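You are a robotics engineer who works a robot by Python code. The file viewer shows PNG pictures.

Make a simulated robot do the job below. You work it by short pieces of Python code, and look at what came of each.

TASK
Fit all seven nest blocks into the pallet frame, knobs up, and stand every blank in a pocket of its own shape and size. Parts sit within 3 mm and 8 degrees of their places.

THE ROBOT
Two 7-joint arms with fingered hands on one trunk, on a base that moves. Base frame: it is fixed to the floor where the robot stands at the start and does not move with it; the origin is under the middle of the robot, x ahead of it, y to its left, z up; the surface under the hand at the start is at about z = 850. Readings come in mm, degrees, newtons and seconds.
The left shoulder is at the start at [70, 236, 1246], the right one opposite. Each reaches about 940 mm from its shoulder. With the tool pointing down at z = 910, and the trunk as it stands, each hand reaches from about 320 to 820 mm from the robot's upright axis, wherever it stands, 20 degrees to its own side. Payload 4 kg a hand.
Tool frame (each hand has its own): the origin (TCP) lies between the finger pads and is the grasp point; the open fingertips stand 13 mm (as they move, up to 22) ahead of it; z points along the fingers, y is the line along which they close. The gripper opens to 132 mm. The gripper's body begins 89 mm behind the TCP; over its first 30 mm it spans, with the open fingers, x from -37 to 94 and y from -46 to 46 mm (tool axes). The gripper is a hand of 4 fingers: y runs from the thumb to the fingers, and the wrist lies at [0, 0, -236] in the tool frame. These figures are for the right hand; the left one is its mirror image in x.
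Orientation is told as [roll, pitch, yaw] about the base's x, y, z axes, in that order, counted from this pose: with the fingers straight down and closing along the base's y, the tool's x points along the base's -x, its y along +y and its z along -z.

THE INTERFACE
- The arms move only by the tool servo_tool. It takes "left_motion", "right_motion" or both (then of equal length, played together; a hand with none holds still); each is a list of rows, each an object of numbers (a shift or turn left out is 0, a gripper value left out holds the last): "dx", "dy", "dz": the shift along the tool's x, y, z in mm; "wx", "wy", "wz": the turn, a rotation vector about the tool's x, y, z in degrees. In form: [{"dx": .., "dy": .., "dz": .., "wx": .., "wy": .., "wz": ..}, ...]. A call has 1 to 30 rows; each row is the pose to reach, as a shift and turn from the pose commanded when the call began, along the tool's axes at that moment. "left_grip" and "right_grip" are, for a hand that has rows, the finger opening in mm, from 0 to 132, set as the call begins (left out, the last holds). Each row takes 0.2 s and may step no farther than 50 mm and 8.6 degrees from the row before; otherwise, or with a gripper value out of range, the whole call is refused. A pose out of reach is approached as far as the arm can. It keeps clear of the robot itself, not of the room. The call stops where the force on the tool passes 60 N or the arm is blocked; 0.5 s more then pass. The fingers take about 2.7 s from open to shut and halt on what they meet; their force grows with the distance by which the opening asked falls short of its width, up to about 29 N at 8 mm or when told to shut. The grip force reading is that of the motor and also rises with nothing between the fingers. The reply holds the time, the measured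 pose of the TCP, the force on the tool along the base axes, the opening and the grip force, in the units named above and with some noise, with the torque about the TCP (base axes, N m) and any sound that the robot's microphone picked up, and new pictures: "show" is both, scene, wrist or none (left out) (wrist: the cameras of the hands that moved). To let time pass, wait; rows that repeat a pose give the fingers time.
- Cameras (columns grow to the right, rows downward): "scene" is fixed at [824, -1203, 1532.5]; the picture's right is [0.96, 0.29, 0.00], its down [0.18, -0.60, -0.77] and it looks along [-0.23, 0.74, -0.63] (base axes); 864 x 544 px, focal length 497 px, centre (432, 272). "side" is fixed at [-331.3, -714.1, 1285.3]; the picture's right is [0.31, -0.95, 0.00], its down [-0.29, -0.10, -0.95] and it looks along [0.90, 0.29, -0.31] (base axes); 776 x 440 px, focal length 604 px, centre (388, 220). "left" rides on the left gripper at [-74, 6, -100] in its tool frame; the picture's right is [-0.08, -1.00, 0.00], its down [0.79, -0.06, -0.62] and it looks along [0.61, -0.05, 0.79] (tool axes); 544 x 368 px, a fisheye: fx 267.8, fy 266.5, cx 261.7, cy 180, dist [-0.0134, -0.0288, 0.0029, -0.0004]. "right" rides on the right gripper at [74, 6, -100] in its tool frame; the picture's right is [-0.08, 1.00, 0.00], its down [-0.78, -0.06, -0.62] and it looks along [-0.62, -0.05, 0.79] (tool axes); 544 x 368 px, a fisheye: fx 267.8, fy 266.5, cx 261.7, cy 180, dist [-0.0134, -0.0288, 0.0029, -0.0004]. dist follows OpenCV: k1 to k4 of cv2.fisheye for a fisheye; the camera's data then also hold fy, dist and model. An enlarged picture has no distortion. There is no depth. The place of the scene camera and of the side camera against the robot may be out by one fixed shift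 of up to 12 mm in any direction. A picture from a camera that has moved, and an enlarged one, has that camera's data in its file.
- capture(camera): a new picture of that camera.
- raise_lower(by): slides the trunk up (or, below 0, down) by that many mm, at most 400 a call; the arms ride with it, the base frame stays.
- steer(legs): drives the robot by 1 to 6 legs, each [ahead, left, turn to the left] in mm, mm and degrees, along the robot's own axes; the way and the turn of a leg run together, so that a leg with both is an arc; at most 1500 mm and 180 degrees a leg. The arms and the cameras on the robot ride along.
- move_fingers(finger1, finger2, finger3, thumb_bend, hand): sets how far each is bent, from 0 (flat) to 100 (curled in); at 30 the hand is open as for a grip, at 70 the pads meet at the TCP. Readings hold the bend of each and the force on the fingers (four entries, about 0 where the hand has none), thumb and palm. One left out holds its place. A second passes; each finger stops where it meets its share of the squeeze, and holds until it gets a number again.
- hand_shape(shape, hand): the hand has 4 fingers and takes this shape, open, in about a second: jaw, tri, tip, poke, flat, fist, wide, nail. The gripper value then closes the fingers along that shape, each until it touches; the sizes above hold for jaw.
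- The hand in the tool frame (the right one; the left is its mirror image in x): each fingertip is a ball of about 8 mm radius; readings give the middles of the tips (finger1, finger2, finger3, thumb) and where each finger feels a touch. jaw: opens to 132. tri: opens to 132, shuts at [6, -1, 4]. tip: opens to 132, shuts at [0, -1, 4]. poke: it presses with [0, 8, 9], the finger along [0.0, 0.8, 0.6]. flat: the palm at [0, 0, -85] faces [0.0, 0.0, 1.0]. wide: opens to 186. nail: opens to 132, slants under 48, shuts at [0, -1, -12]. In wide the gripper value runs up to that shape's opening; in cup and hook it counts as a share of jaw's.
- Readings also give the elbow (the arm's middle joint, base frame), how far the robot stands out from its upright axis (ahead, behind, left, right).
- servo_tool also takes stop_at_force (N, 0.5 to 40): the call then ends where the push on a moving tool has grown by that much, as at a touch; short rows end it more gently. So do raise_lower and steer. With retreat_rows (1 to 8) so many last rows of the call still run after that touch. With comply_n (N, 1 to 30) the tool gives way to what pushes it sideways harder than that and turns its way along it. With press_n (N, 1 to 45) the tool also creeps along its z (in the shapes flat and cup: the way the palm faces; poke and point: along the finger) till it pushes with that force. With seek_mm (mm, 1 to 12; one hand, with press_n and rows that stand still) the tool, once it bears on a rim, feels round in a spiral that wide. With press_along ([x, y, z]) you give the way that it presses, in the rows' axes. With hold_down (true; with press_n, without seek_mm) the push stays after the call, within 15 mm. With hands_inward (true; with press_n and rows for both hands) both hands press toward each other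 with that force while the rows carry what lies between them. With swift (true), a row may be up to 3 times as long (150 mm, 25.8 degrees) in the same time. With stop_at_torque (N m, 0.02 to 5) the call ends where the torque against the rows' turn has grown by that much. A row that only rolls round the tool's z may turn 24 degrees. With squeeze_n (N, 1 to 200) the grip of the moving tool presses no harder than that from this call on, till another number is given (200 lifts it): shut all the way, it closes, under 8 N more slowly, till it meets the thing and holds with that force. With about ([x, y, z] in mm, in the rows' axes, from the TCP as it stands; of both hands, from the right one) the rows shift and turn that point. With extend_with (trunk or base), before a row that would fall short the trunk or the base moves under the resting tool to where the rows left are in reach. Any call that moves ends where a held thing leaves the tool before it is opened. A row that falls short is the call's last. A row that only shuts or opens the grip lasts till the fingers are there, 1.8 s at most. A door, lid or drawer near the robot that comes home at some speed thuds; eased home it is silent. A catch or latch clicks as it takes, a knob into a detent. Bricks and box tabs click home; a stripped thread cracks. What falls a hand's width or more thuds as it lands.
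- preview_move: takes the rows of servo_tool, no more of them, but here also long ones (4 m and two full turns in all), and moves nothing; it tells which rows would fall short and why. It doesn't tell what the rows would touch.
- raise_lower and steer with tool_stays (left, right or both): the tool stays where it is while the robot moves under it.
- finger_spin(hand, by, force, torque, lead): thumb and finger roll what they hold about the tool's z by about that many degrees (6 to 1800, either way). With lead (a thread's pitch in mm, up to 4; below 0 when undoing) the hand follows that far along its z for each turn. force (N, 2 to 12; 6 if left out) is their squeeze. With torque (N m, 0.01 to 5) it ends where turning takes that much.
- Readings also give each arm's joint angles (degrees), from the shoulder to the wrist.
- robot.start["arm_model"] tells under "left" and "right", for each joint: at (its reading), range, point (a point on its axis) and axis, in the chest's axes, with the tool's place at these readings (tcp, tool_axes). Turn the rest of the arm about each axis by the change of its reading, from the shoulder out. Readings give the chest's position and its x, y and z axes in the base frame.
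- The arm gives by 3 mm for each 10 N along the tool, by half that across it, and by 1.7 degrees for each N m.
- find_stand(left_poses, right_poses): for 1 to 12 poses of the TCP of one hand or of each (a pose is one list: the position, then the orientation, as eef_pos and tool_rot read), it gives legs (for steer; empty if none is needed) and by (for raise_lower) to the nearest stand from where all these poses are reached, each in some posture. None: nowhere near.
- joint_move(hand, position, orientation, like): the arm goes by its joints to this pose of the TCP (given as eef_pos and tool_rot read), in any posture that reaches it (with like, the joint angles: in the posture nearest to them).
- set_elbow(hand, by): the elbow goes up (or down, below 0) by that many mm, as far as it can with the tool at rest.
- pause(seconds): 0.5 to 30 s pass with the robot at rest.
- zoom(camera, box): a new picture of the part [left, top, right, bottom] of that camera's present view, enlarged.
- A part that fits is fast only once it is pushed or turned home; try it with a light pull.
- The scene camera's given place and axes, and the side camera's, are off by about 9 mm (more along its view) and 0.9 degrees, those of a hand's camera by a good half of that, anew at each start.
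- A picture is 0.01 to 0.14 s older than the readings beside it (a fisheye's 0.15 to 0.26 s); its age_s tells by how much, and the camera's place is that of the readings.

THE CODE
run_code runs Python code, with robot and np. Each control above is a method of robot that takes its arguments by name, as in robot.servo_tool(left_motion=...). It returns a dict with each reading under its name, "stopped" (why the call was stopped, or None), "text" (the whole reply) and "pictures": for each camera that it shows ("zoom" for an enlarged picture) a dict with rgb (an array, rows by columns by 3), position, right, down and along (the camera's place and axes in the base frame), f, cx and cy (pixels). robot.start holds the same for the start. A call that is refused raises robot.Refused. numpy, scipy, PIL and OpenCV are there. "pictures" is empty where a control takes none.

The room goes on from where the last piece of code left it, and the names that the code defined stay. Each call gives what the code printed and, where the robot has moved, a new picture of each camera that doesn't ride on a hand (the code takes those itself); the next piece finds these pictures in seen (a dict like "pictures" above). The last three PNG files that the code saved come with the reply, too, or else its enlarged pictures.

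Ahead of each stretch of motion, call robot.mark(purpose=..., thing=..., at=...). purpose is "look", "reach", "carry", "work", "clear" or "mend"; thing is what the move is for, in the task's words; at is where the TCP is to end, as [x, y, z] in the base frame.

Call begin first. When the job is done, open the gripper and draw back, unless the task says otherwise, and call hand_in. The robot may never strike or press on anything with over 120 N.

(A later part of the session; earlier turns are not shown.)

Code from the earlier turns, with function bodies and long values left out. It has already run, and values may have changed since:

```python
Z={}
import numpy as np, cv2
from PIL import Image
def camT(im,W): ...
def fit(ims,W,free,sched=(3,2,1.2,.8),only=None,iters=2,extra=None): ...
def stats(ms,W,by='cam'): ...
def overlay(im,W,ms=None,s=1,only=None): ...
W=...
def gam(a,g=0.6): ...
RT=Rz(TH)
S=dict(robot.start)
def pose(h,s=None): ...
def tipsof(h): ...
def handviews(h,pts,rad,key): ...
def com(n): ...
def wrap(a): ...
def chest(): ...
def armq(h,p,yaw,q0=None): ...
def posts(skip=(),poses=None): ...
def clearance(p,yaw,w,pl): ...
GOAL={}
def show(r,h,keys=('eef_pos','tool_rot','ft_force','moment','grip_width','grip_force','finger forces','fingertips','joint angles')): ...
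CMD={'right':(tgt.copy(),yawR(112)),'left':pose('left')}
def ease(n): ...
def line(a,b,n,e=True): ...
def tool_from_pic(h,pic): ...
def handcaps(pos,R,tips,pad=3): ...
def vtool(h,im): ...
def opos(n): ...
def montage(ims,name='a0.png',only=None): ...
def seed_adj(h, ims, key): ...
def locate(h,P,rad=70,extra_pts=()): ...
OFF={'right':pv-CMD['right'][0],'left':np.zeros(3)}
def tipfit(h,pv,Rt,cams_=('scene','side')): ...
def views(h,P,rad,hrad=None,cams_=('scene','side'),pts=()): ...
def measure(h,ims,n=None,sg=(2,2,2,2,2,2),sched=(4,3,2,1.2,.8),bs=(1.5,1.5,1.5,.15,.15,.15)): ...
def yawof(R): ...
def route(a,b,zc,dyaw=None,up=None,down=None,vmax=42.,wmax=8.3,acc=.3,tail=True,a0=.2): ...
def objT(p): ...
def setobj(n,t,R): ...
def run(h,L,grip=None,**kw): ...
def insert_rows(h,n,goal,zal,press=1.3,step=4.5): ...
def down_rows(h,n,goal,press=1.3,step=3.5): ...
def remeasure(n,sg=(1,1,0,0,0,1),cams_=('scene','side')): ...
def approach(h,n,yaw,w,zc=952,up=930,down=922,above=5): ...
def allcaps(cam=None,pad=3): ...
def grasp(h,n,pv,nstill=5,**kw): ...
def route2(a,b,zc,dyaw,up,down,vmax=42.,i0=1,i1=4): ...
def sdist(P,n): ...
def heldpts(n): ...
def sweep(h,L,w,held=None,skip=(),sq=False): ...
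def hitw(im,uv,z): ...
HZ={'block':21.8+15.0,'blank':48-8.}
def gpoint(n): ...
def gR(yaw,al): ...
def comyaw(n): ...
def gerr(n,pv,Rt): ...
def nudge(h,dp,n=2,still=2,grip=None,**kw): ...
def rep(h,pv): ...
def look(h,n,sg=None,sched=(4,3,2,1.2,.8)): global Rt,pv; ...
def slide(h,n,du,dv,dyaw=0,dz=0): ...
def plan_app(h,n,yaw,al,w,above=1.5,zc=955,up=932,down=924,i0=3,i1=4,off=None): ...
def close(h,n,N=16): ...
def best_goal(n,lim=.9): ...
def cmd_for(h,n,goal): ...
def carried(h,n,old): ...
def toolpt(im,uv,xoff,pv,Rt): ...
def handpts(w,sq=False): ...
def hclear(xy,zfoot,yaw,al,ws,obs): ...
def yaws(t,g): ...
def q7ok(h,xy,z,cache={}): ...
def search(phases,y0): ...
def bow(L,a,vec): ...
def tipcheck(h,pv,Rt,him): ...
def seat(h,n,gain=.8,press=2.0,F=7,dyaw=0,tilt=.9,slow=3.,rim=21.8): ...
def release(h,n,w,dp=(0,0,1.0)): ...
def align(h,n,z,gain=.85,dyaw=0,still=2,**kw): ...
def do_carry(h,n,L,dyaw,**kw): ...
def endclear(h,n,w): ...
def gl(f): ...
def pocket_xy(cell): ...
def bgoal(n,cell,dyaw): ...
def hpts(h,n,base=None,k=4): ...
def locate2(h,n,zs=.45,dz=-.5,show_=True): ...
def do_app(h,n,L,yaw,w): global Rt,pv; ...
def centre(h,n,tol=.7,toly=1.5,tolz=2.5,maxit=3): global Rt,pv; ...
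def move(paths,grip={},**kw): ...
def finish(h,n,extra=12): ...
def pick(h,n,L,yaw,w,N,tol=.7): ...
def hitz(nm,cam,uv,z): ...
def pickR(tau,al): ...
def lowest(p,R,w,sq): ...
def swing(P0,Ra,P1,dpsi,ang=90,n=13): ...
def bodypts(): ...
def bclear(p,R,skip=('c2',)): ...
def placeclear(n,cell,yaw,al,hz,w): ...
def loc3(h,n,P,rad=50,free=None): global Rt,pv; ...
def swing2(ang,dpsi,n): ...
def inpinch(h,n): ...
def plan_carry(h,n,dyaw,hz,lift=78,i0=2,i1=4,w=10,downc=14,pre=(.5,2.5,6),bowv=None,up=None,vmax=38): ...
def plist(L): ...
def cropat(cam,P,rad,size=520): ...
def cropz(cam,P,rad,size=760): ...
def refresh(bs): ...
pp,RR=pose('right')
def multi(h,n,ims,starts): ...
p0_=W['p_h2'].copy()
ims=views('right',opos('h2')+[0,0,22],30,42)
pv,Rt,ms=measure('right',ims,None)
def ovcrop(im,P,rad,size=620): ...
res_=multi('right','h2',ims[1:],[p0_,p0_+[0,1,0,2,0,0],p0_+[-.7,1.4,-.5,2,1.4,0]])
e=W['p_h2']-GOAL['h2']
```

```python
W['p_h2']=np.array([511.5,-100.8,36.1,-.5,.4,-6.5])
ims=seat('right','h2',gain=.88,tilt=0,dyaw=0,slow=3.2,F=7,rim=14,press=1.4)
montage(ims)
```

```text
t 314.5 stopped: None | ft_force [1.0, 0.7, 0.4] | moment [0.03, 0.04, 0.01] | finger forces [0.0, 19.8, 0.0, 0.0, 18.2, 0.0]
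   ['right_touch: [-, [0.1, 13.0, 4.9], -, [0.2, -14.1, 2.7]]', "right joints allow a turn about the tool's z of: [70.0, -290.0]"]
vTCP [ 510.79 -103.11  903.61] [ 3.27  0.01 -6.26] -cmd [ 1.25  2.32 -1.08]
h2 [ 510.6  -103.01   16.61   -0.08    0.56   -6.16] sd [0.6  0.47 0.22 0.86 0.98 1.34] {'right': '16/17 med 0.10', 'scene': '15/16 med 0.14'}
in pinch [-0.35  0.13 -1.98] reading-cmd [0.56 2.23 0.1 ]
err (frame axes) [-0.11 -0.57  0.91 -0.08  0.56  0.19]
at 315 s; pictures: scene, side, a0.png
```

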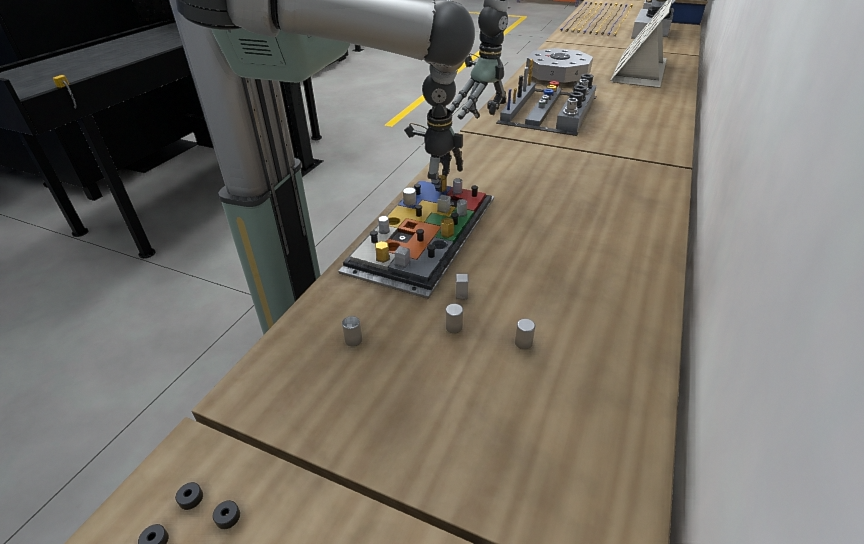

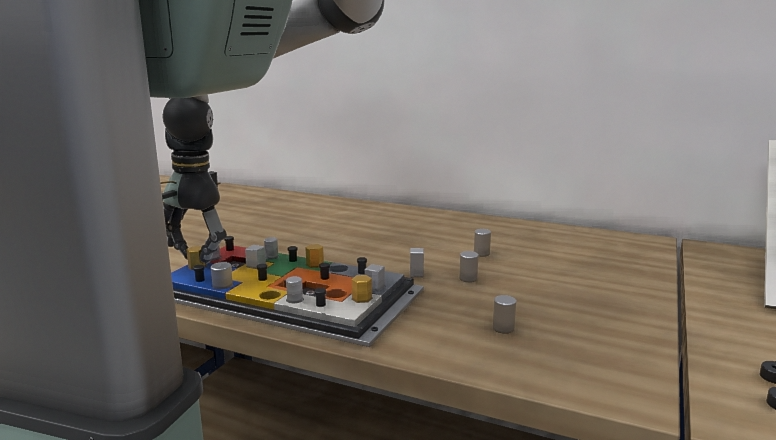

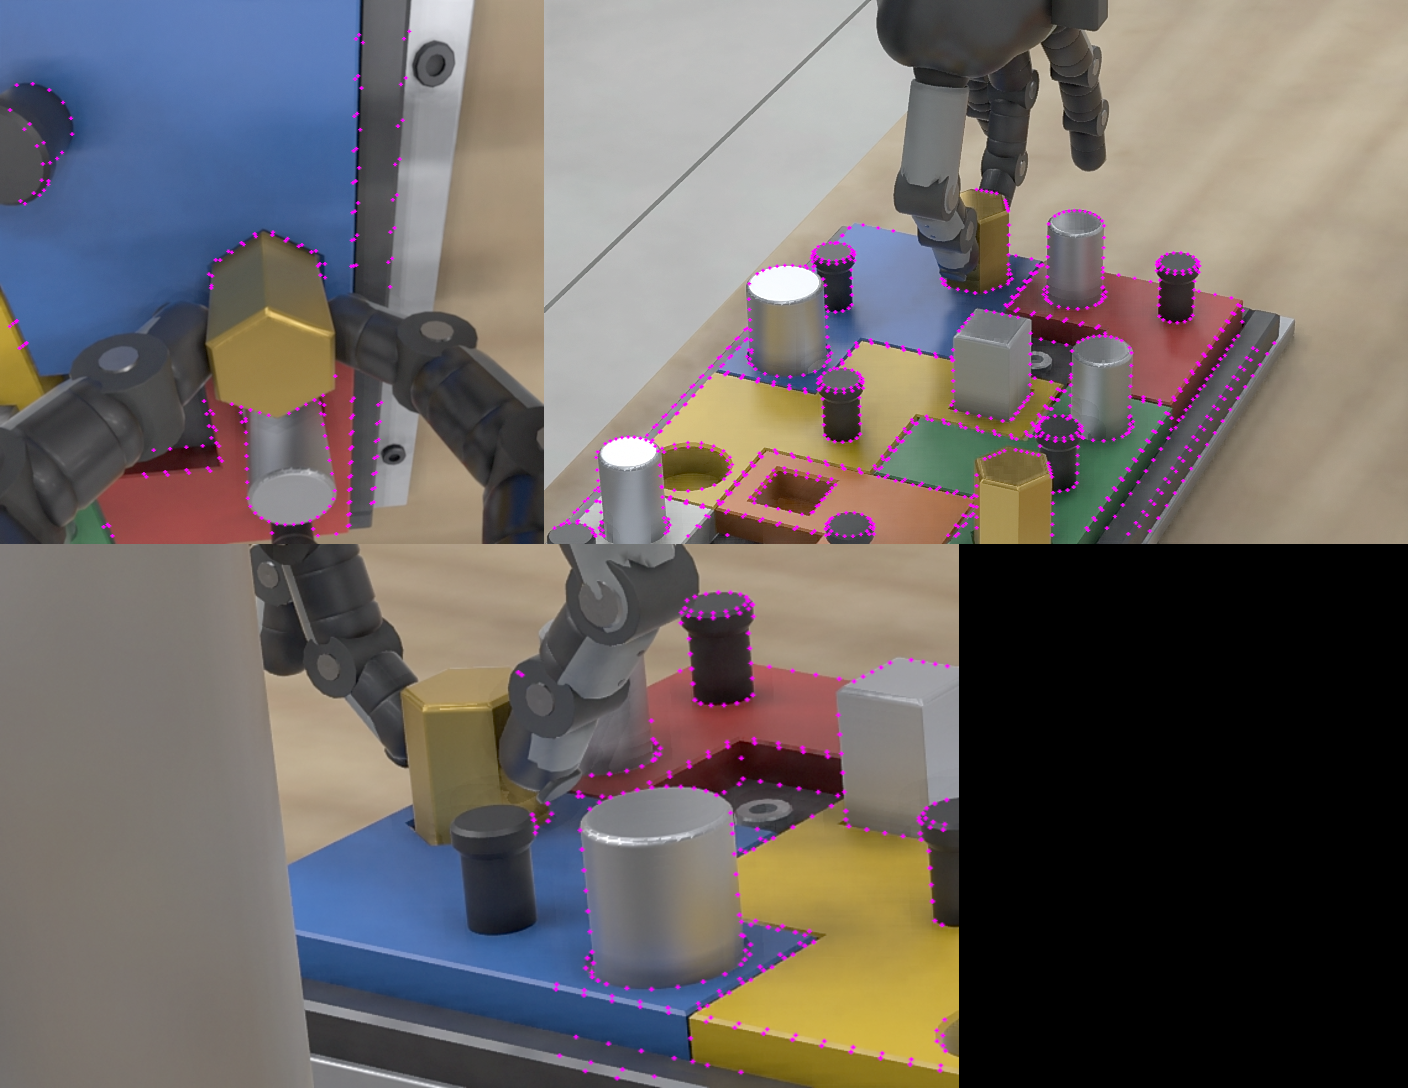

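```python
finish('right','h2',11)
HZ['blank']=36.5
OFFR=np.array([1.4,1.0,-3.3])
l=remeasure('c6',(1,1,0,0,0,0))
yq=45
L=plan_app('right','c6',yq,3,47,zc=958,up=942,down=922,above=0.0,i0=3,i1=4,off=OFFR)
plist(L);montage(l)
```

```text
t 315.8 stopped: None | ft_force [-0.6, 0.4, 0.0] | grip_width 40.0 | finger forces [0.0, 0.0, 0.1, 0.0, 0.0, 0.0]
   ["right joints allow a turn about the tool's z of: [70.0, -290.0]"]
c6 now [ 799.75 -555.7     0.      0.      0.     -0.91] vs goal [ 222.78 -214.08  -15.7     0.      0.    -45.  ] {'scene': '34/42 med 0.13', 'side': '36/38 med 0.06'}
rows 21 turn 51 [(7.9, 'h2', 'hand', 0), (8.1, 'c6', 'hand', 17), (11.9, 'blue', 'hand', 0), (24.0, 'frame', 'hand', 0)] every row is in reach
(510,-105,913|-6) (510,-105,933|-6) (518,-119,955|-6) (540,-153,958|-5) (562,-187,958|-2) (584,-222,958|2) (606,-256,958|7) (628,-291,958|11) (650,-325,958|15) (672,-360,958|19) (695,-394,958|24) (717,-429,958|28) (739,-463,958|32) (761,-498,958|36) (783,-532,954|41) (797,-555,934|44) (799,-557,912|45) (799,-557,899|45) (799,-557,895|45) (799,-557,893|45) (799,-557,893|45)
at 316 s; pictures: scene, side, a0.png
```

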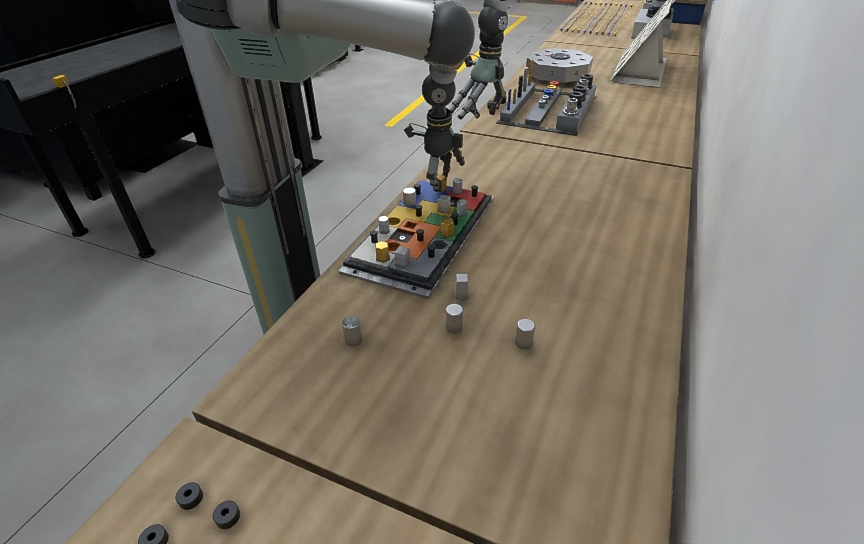

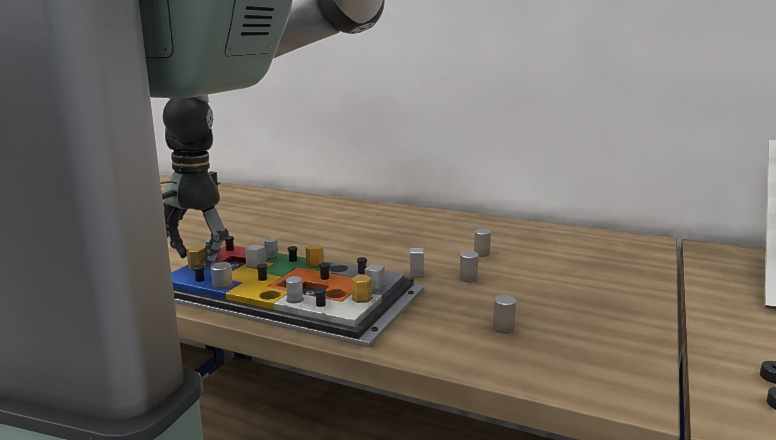

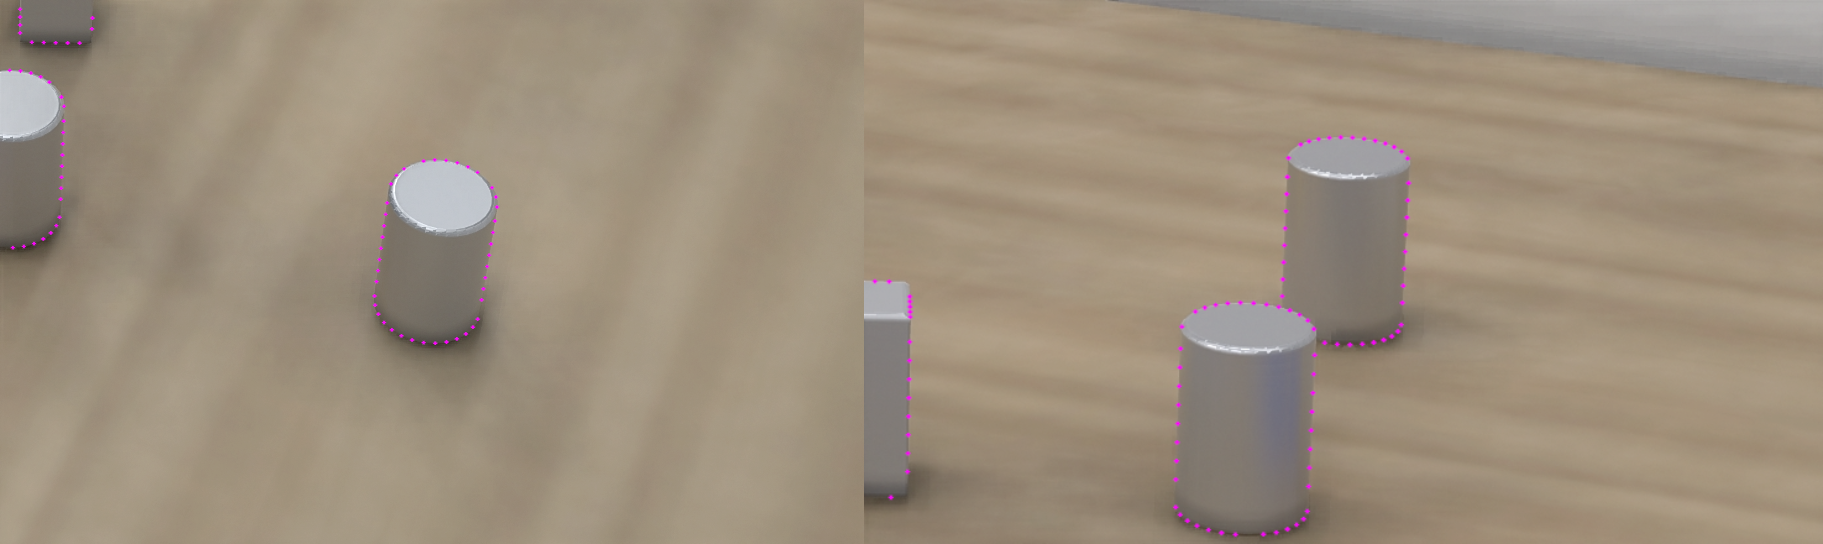

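```python
_loc2=locate2
def locate2(h,n,zs=.6,dz=None): return _loc2(h,n,zs,(-1.0 if h=='right' else -.5) if dz is None else dz)
ims=do_app('right','c6',L,yq,47)
tipcheck('right',pv,Rt,ims[0])
```

```text
t 320.1 stopped: None | eef_pos [798.9, -555.7, 892.3] | ft_force [0.9, 0.4, 0.2] | grip_width 48.2 | joint angles [85.4, 31.5, -123.2, 66.7, -55.4, 12.6, -5.8]
   ["right joints allow a turn about the tool's z of: [200.0, -180.0]"]
vTCP [ 799.37 -556.01  891.97] [ 3.07 -0.18 45.07] -cmd [ 0.8   0.63 -1.32] -reading [ 0.47 -0.31 -0.33] sd [0.11 0.1  0.17] ['q3'] {'right': '160/245 med 0.16'}
in pinch [-0.67 -0.27  1.97]
tip 1 in tool [-0.24 31.81  5.33] {'scene': '15/17 med 0.09', 'side': '12/17 med 0.08', 'right': '17/17 med 0.12'}
tip 3 in tool [ -0.28 -33.19   3.99] {'scene': '12/17 med 0.20', 'side': '14/17 med 0.17', 'right': '16/17 med 0.20'}
at 320 s; pictures: scene, side, a1.png
```

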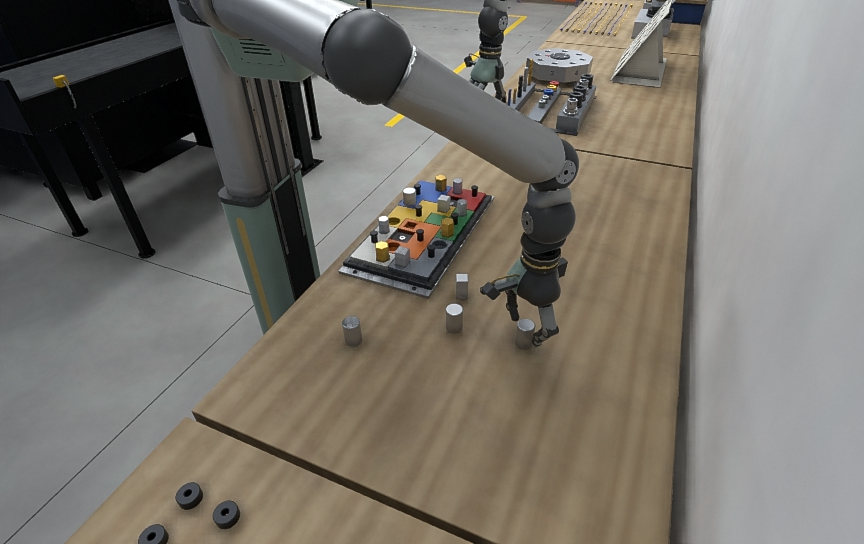

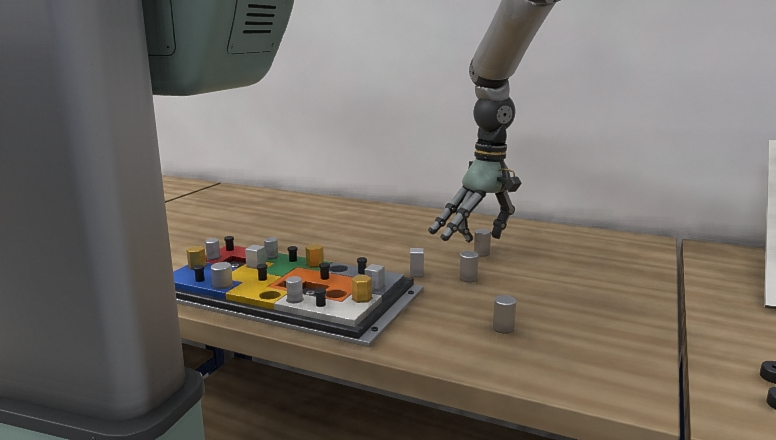

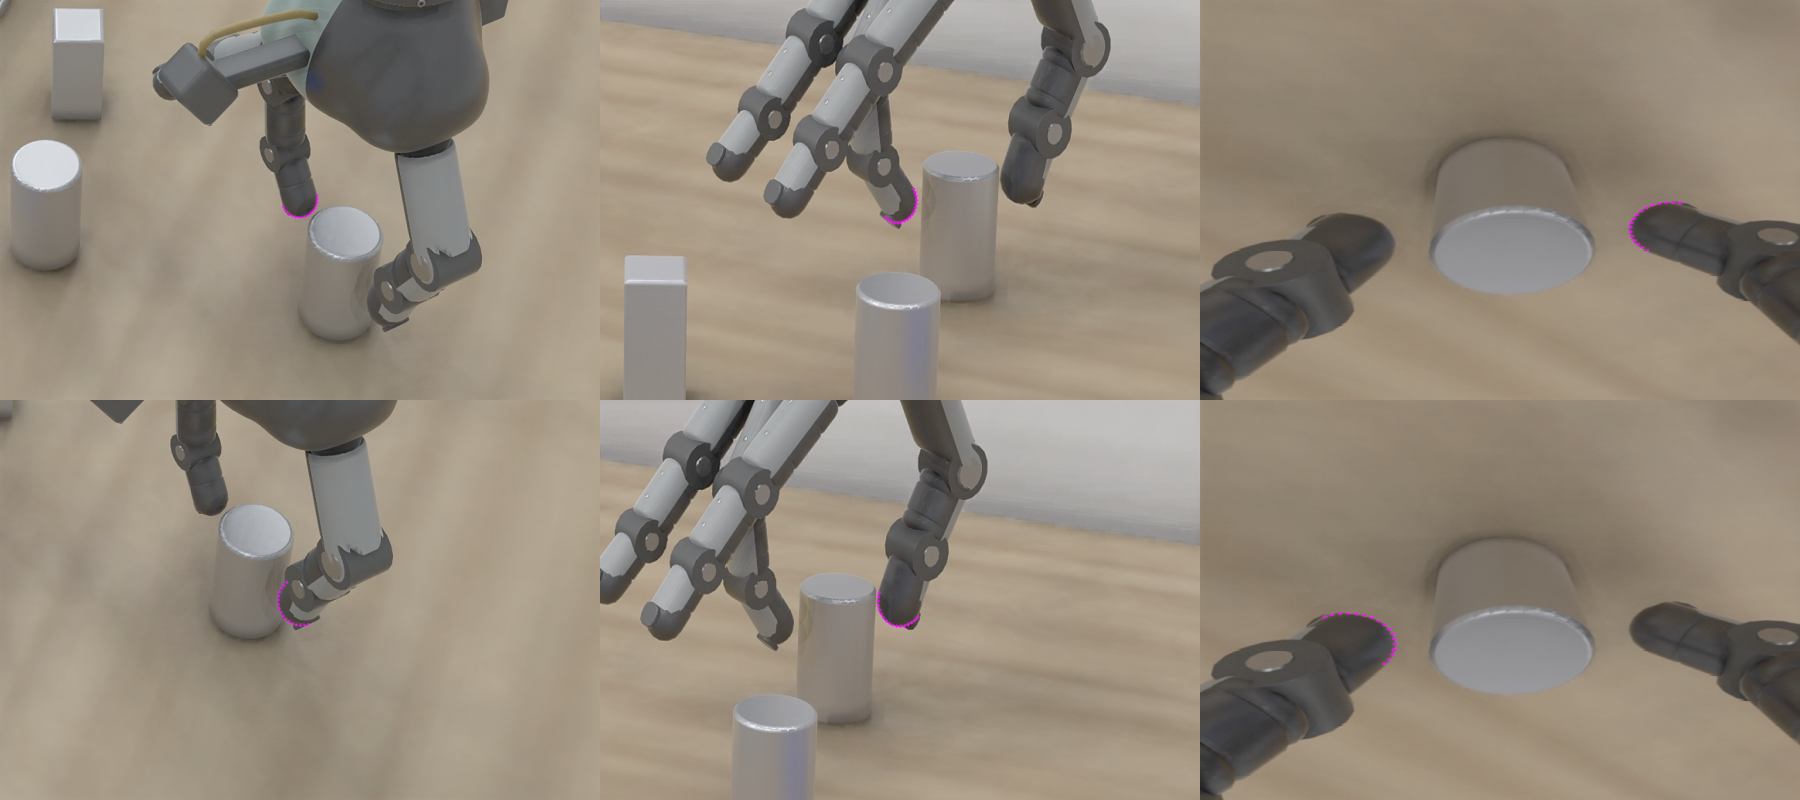

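```python
PC=np.array([-.2,-.1,4.2])
ims=close('right','c6',16);inpinch('right','c6')
p_,R_,_=locate2('right','c6');print('in pinch',gerr('c6',p_,R_))
W['p_c6'][2:5]=0; dy=bgoal('c6',(3,2),0)
L=plan_carry('right','c6',dy,19.5,lift=70,w=28,downc=26,up=36,vmax=36,i1=5)
plist(L);endclear('right','c6',(28,43));montage(ims)
```

```text
t 321.6 stopped: None | ft_force [-1.3, 0.6, -0.5] | grip_width 29.5 | grip_force 15.9 | finger forces [0.1, 9.1, 0.0, 0.0, 9.0, 0.0] | fingertips [[22.6, 98.0, -8.7], [0.4, 20.5, 4.0], [-23.0, 98.4, -7.5], [0.4, -23.5, 3.6]]
   ['right_touch: [-, [0.1, 15.3, 4.0], -, [-0.8, -17.1, 3.1]]', "right joints allow a turn about the tool's z of: [200.0, -180.0]"]
vTCP [ 799.07 -555.22  890.87] [ 3.02 -0.24 44.93] -cmd [ 0.5   1.42 -2.43]
c6 [ 799.87 -555.52   -0.01    0.56   -0.43   -0.91] sd [0.24 0.2  0.13 0.43 0.44 0.  ] {'right': '25/25 med 0.11', 'scene': '24/31 med 0.30', 'side': '28/31 med 0.11'}
in pinch [ 0.31 -1.01  0.84] reading-cmd [ 0.03  0.84 -1.1 ]
err (frame axes) [ 245.66 -187.33  -15.71    0.56   -0.43  -45.  ]
pinch at 37.38 above the foot; lateral 0.32 along the pinch 0.96 tilt [ 0.56 -0.43]
vTCP [ 798.99 -555.36  891.29] [ 3.07 -0.17 45.06] -cmd [ 0.42  1.29 -2.  ] -reading [ 0.39  0.44 -0.91] sd [0.11 0.11 0.17] ['q3'] {'right': '146/225 med 0.15'}
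in pinch [ 0.16 -0.99  1.26]
rows 20 turn 0 [(5.5, 'gray', 'held', 18), (9.2, 'green', 'held', 18), (9.9, 'orange', 'held', 18), (16.3, 'h3', 'hand', 18)] every row is in reach
(799,-557,894|45) (799,-557,896|45) (799,-557,899|45) (799,-557,907|45) (799,-557,925|45) (792,-550,953|45) (769,-529,963|45) (745,-505,963|45) (721,-482,963|45) (697,-459,963|45) (673,-436,963|45) (648,-413,963|45) (624,-389,963|45) (600,-366,963|45) (580,-346,959|45) (576,-343,944|45) (576,-343,934|45) (576,-343,930|45) (576,-343,928|45) (576,-343,928|45)
clearance at the end [[(11.2, 'h3'), (11.4, 'gray')], [(11.4, 'gray'), (12.6, 'orange')]]
at 322 s; pictures: scene, side, a0.png
```

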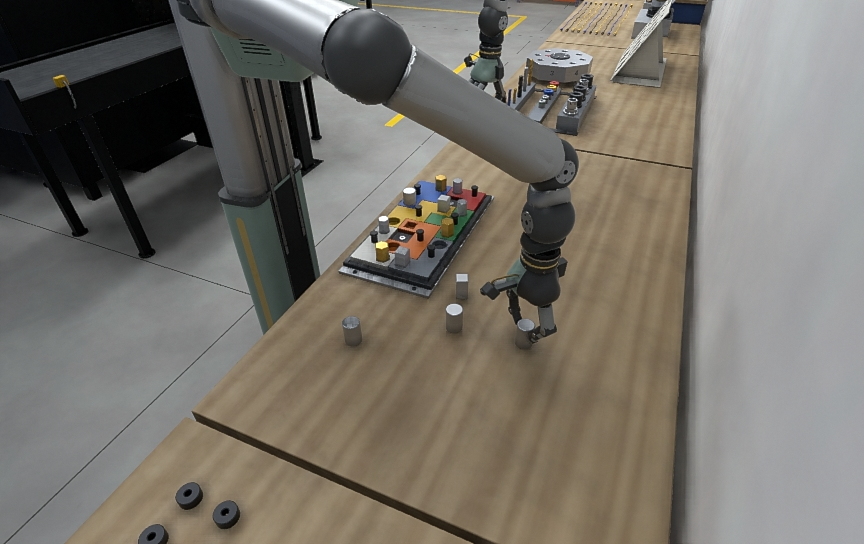

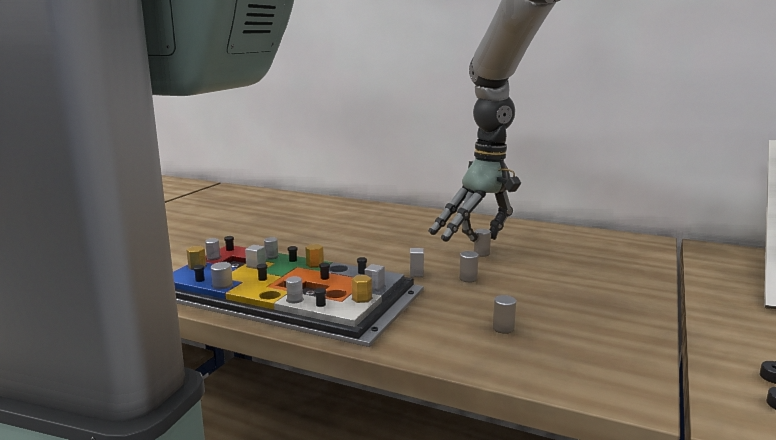

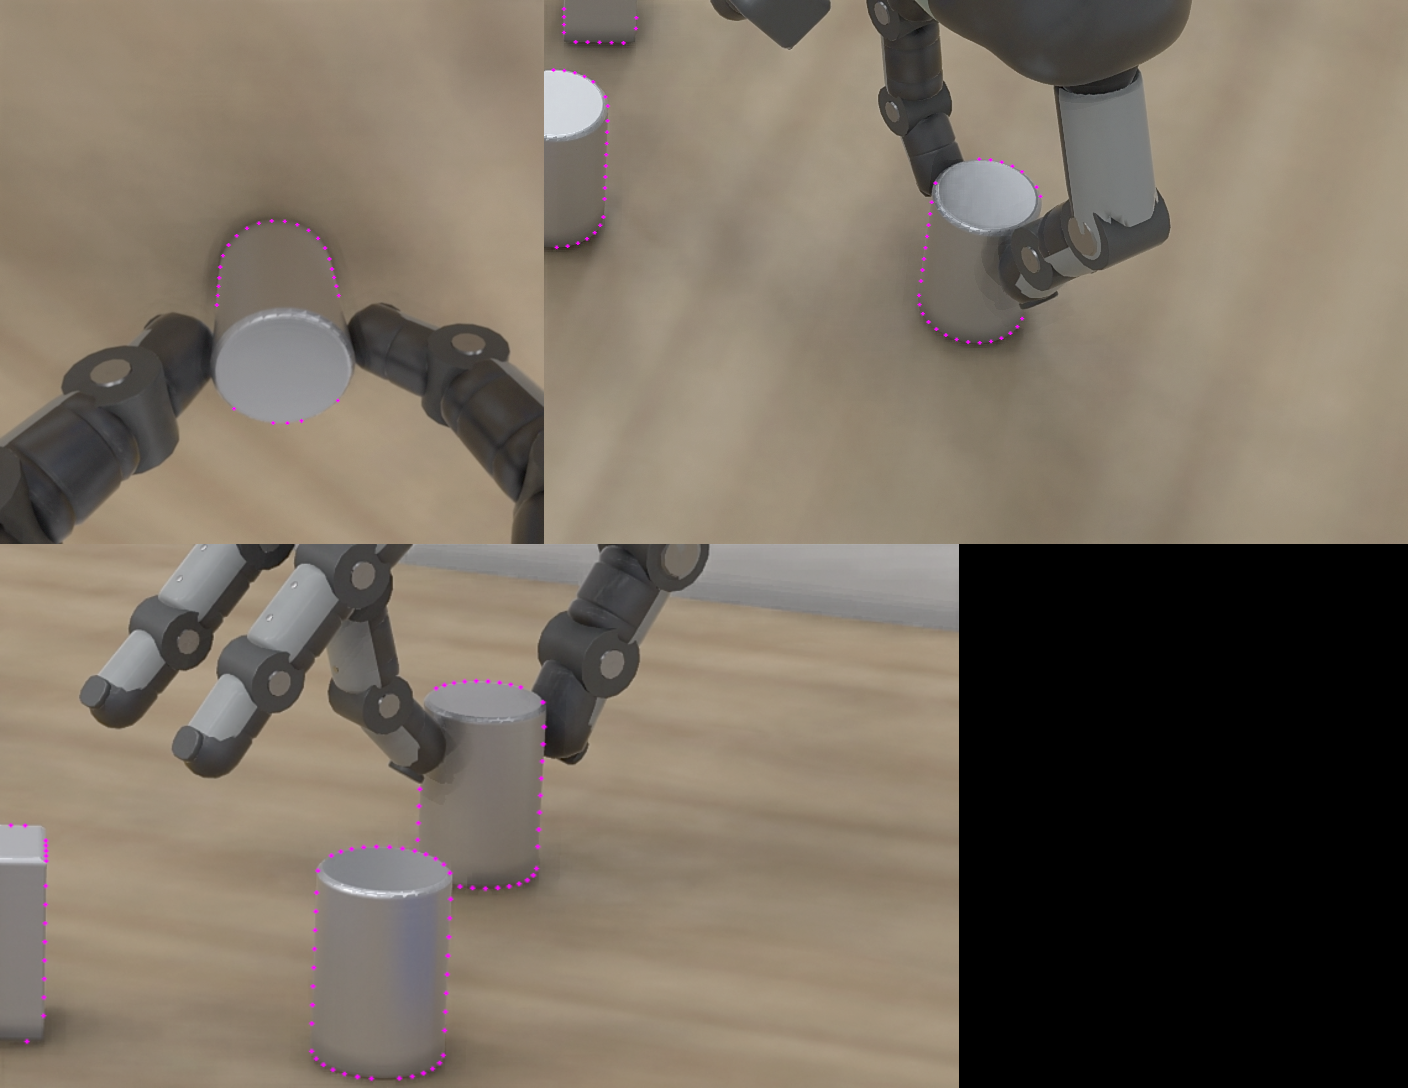

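```python
ims=do_carry('right','c6',L,dy);inpinch('right','c6');endclear('right','c6',(28,43))
montage(ims)
```

```text
t 324.1 stopped: stopped in row 10 (right hand): the held thing left the tool; the commanded pose is now the measured one | eef_pos [733.5, -490.9, 962.0] | tool_rot [2.9, -0.2, 45.1] | ft_force [-0.5, -0.4, -0.5] | grip_width 8.8 | finger forces [0.1, 0.1, 0.0, 0.0, 0.1, 0.0] | joint angles [92.5, 37.5, -117.5, 93.2, -63.2, 3.3, 10.2]
   ["right joints allow a turn about the tool's z of: [170.0, -190.0]", 'stopped in row 10 (right hand): the held thing left the tool; the commanded pose is now the measured one']
Traceback (most recent call last):
  File "code178", line 1, in <module>
    ims=do_carry('right','c6',L,dy);inpinch('right','c6');endclear('right','c6',(28,43))
  File "code90", line 10, in do_carry
    if r['stopped']:raise RuntimeError(r['stopped'])
                    ^^^^^^^^^^^^^^^^^^^^^^^^^^^^^^^^
RuntimeError: stopped in row 10 (right hand): the held thing left the tool; the commanded pose is now the measured one
at 324 s; pictures: scene, side
```

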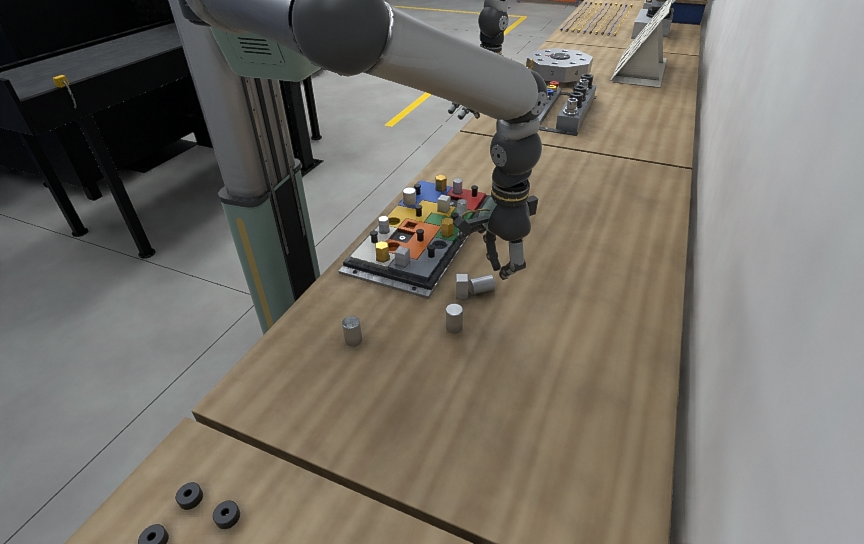

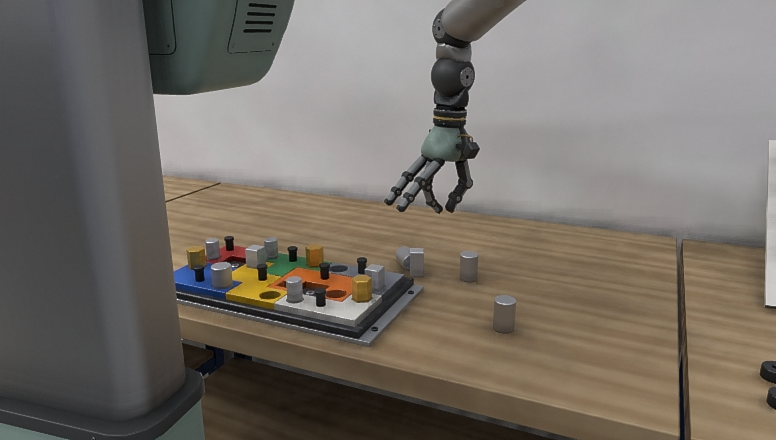

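```python
CMD['right']=pose('right')
a=robot.zoom(camera='scene',box=[410,240,540,322])['pictures']['zoom']
b=robot.zoom(camera='side',box=[360,222,480,290])['pictures']['zoom']
c=robot.capture(camera='right')['pictures']['right']
Z['za']=a;Z['zb']=b
Image.fromarray(a['rgb']).save('a0.png');Image.fromarray(b['rgb']).save('a1.png');Image.fromarray(c['rgb']).resize((1088,736)).save('a2.png')
print(S['text'][-1100:])
```

```text
ps: [[-23.0, 101.7, -11.6], [0.2, 26.6, 5.0], [23.1, 100.9, -11.4], [0.6, -27.5, 3.1]]
left_joint angles: [98.2, 84.8, -118.6, 118.3, -71.4, -6.1, -7.9]
left_elbow: [336.0, 314.2, 1399.0]
right_eef_pos: [733.5, -490.9, 962.0]
right_tool_rot: [2.9, -0.2, 45.1]
right_ft_force: [-0.5, -0.4, -0.5]
right_moment: [0.0, 0.01, 0.0]
right_grip_width: 8.8
right_grip_force: 0.0
right_shape: tip
right_bend: [2.0, 69.0, 2.0, 66.0]
right_finger forces: [0.1, 0.1, 0.0, 0.0, 0.1, 0.0]
right_fingertips: [[22.6, 102.2, -11.1], [0.7, 10.5, 4.9], [-23.1, 102.5, -12.0], [0.2, -14.6, 2.3]]
right_joint angles: [92.5, 37.5, -117.5, 93.2, -63.2, 3.3, 10.2]
right_elbow: [564.9, -687.9, 1400.2]
right joints allow a turn about the tool's z of: [170.0, -190.0]
trunk travel left (down, up): [-881.0, 59.0]
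robot x, y, heading: [201.4, -260.8, -0.3]
stands out: [594.0, 288.0, 651.0, 507.0]
chest position: [207.8, -262.1, 1402.9]
chest axes: [[1.0, -0.0013, -0.0036], [0.0013, 1.0, -0.0003], [0.0036, 0.0002, 1.0]]
stopped in row 10 (right hand): the held thing left the tool; the commanded pose is now the measured one
at 325 s; pictures: a0.png, a1.png, a2.png
```

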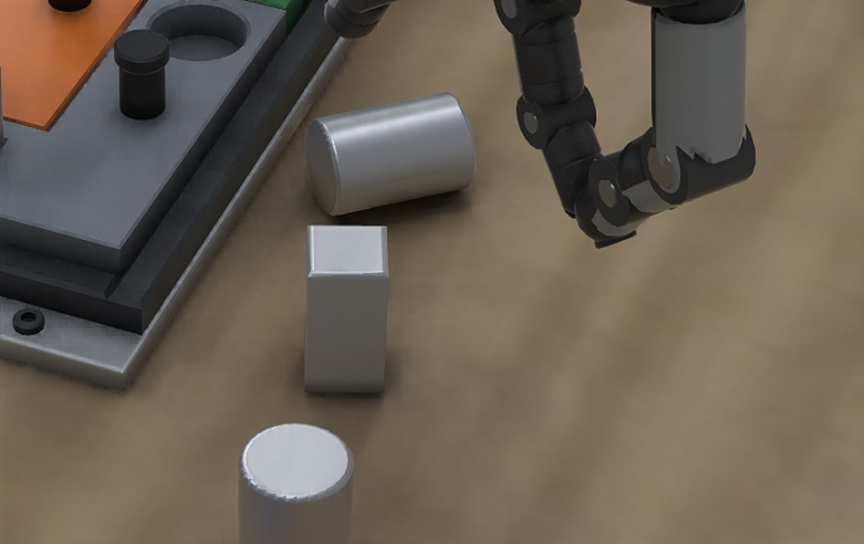

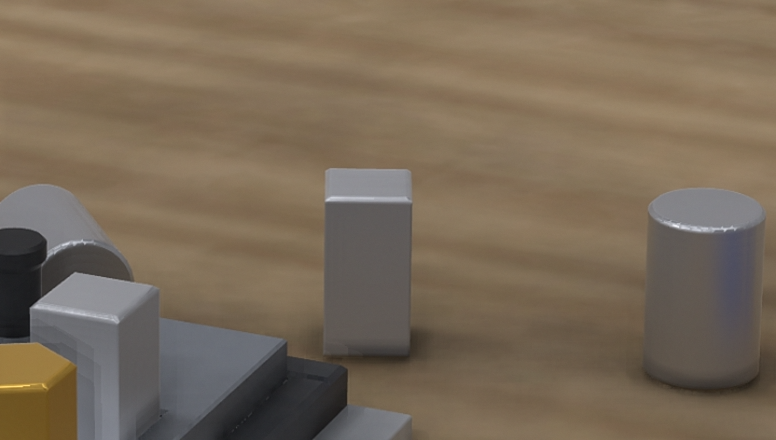

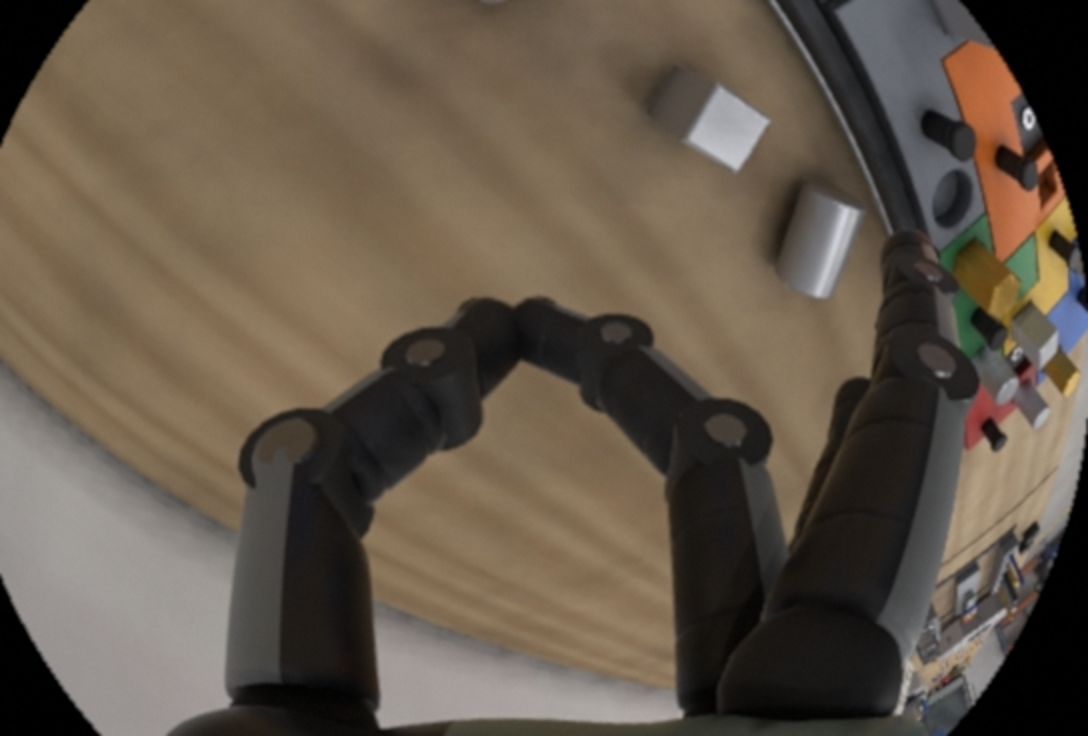

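```python
import time
for i in range(3):
    time.sleep(1.0)
    a=robot.zoom(camera='scene',box=[410,215,540,297])
    print(a['text'][:60].replace('\n',' | '))
a=a['pictures']['zoom'];Z['za']=a
c=robot.capture(camera='right')['pictures']['right']
Image.fromarray(a['rgb']).save('a0.png');Image.fromarray(c['rgb']).resize((1088,736)).save('a2.png')
```

```text
6.63 times; it has an f, cx and cy of its own
6.63 times; it has an f, cx and cy of its own
6.63 times; it has an f, cx and cy of its own
at 325 s; pictures: a0.png, a2.png
```

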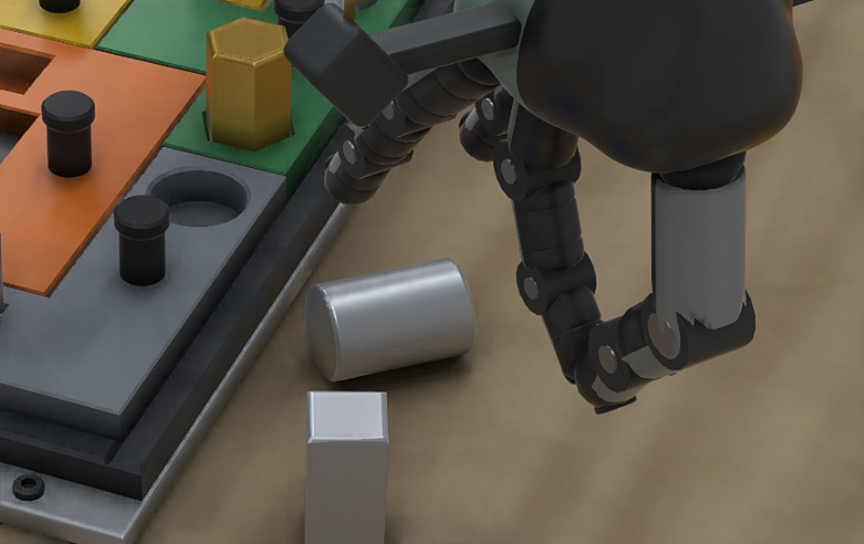

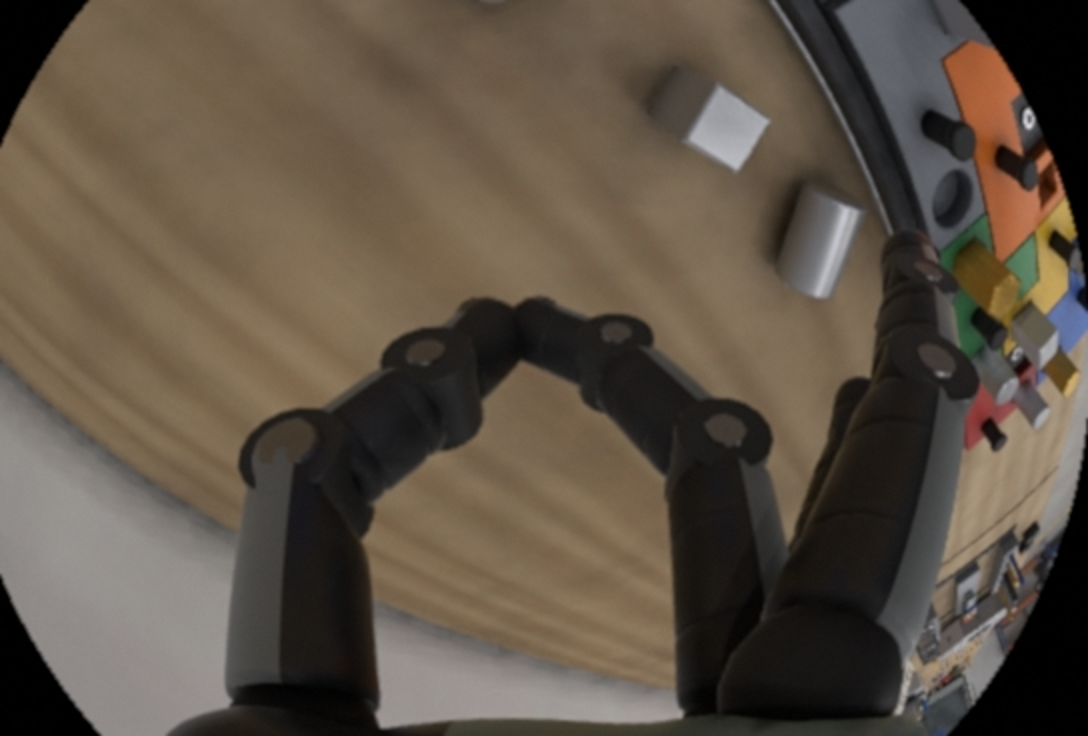

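```python
zc_=849.3+15.85
A_=hitz('za','scene',(324,331),zc_);C_=hitz('za','scene',(460,304),zc_)
phi=np.degrees(np.arctan2(*(C_-A_)[[1,0]]));print(A_,C_,phi,np.linalg.norm(C_-A_))
W['p_c6']=np.array([A_[0],A_[1],15.85,-90*np.sin(np.radians(phi)),90*np.cos(np.radians(phi)),0])
ctr=(A_+C_)/2
ims=views('right',ctr,55,70)
pv,Rt,ms=measure('right',ims,'c6',(2,2,.1,4,4,0),(4,3,2,1.2,.8))
t_,Rb_=objT(W['p_c6']);ax=Rb_[:,2];print('near end',t_,'axis',ax,np.degrees(np.arctan2(ax[1],ax[0])),'far end',t_+48.3*ax)
l=remeasure('q3',(1,1,0,0,0,2));l=remeasure('c7',(1,1,0,0,0,0));refresh(['gray','green'])
montage(ims[:3])
```

```text
[ 631.96 -383.48  865.15] [ 670.94 -357.21  865.15] 33.98041464972753 47.00773261104848
vTCP [ 734.03 -489.41  961.09] [ 2.7  -0.23 45.09] -cmd [ 0.53  1.49 -0.91]
c6 [ 631.18 -385.31   15.83  -50.86   74.16    0.  ] sd [0.16 0.19 0.09 0.6  0.44 0.  ] {'right': '20/41 med 0.33', 'scene': '31/43 med 0.20', 'side': '16/21 med 0.23'}
near end [ 631.18 -385.31  865.12] axis [0.82 0.57 0.  ] 34.44468317094235 far end [ 671.01 -357.99  865.18]
q3 now [ 658.47 -460.32    0.      0.      0.     15.41] vs goal [ 168.57 -174.76  -15.7     0.      0.     21.87] {'scene': '31/36 med 0.12', 'side': '31/36 med 0.06'}
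c7 now [ 667.68 -553.21    0.      0.      0.     -0.86] vs goal [ 223.37 -272.61  -15.7     0.      0.    -45.  ] {'scene': '38/42 med 0.13', 'side': '36/43 med 0.12'}
gray moved [-0.    0.12  0.02] sd [0.05 0.07 0.08] {'scene': '152/199 med 0.06', 'side': '95/130 med 0.09'}
green moved [-0.43  0.07 -0.32] sd [0.08 0.08 0.11] {'scene': '93/114 med 0.10', 'side': '88/116 med 0.08'}
at 325 s; pictures: a0.png
```

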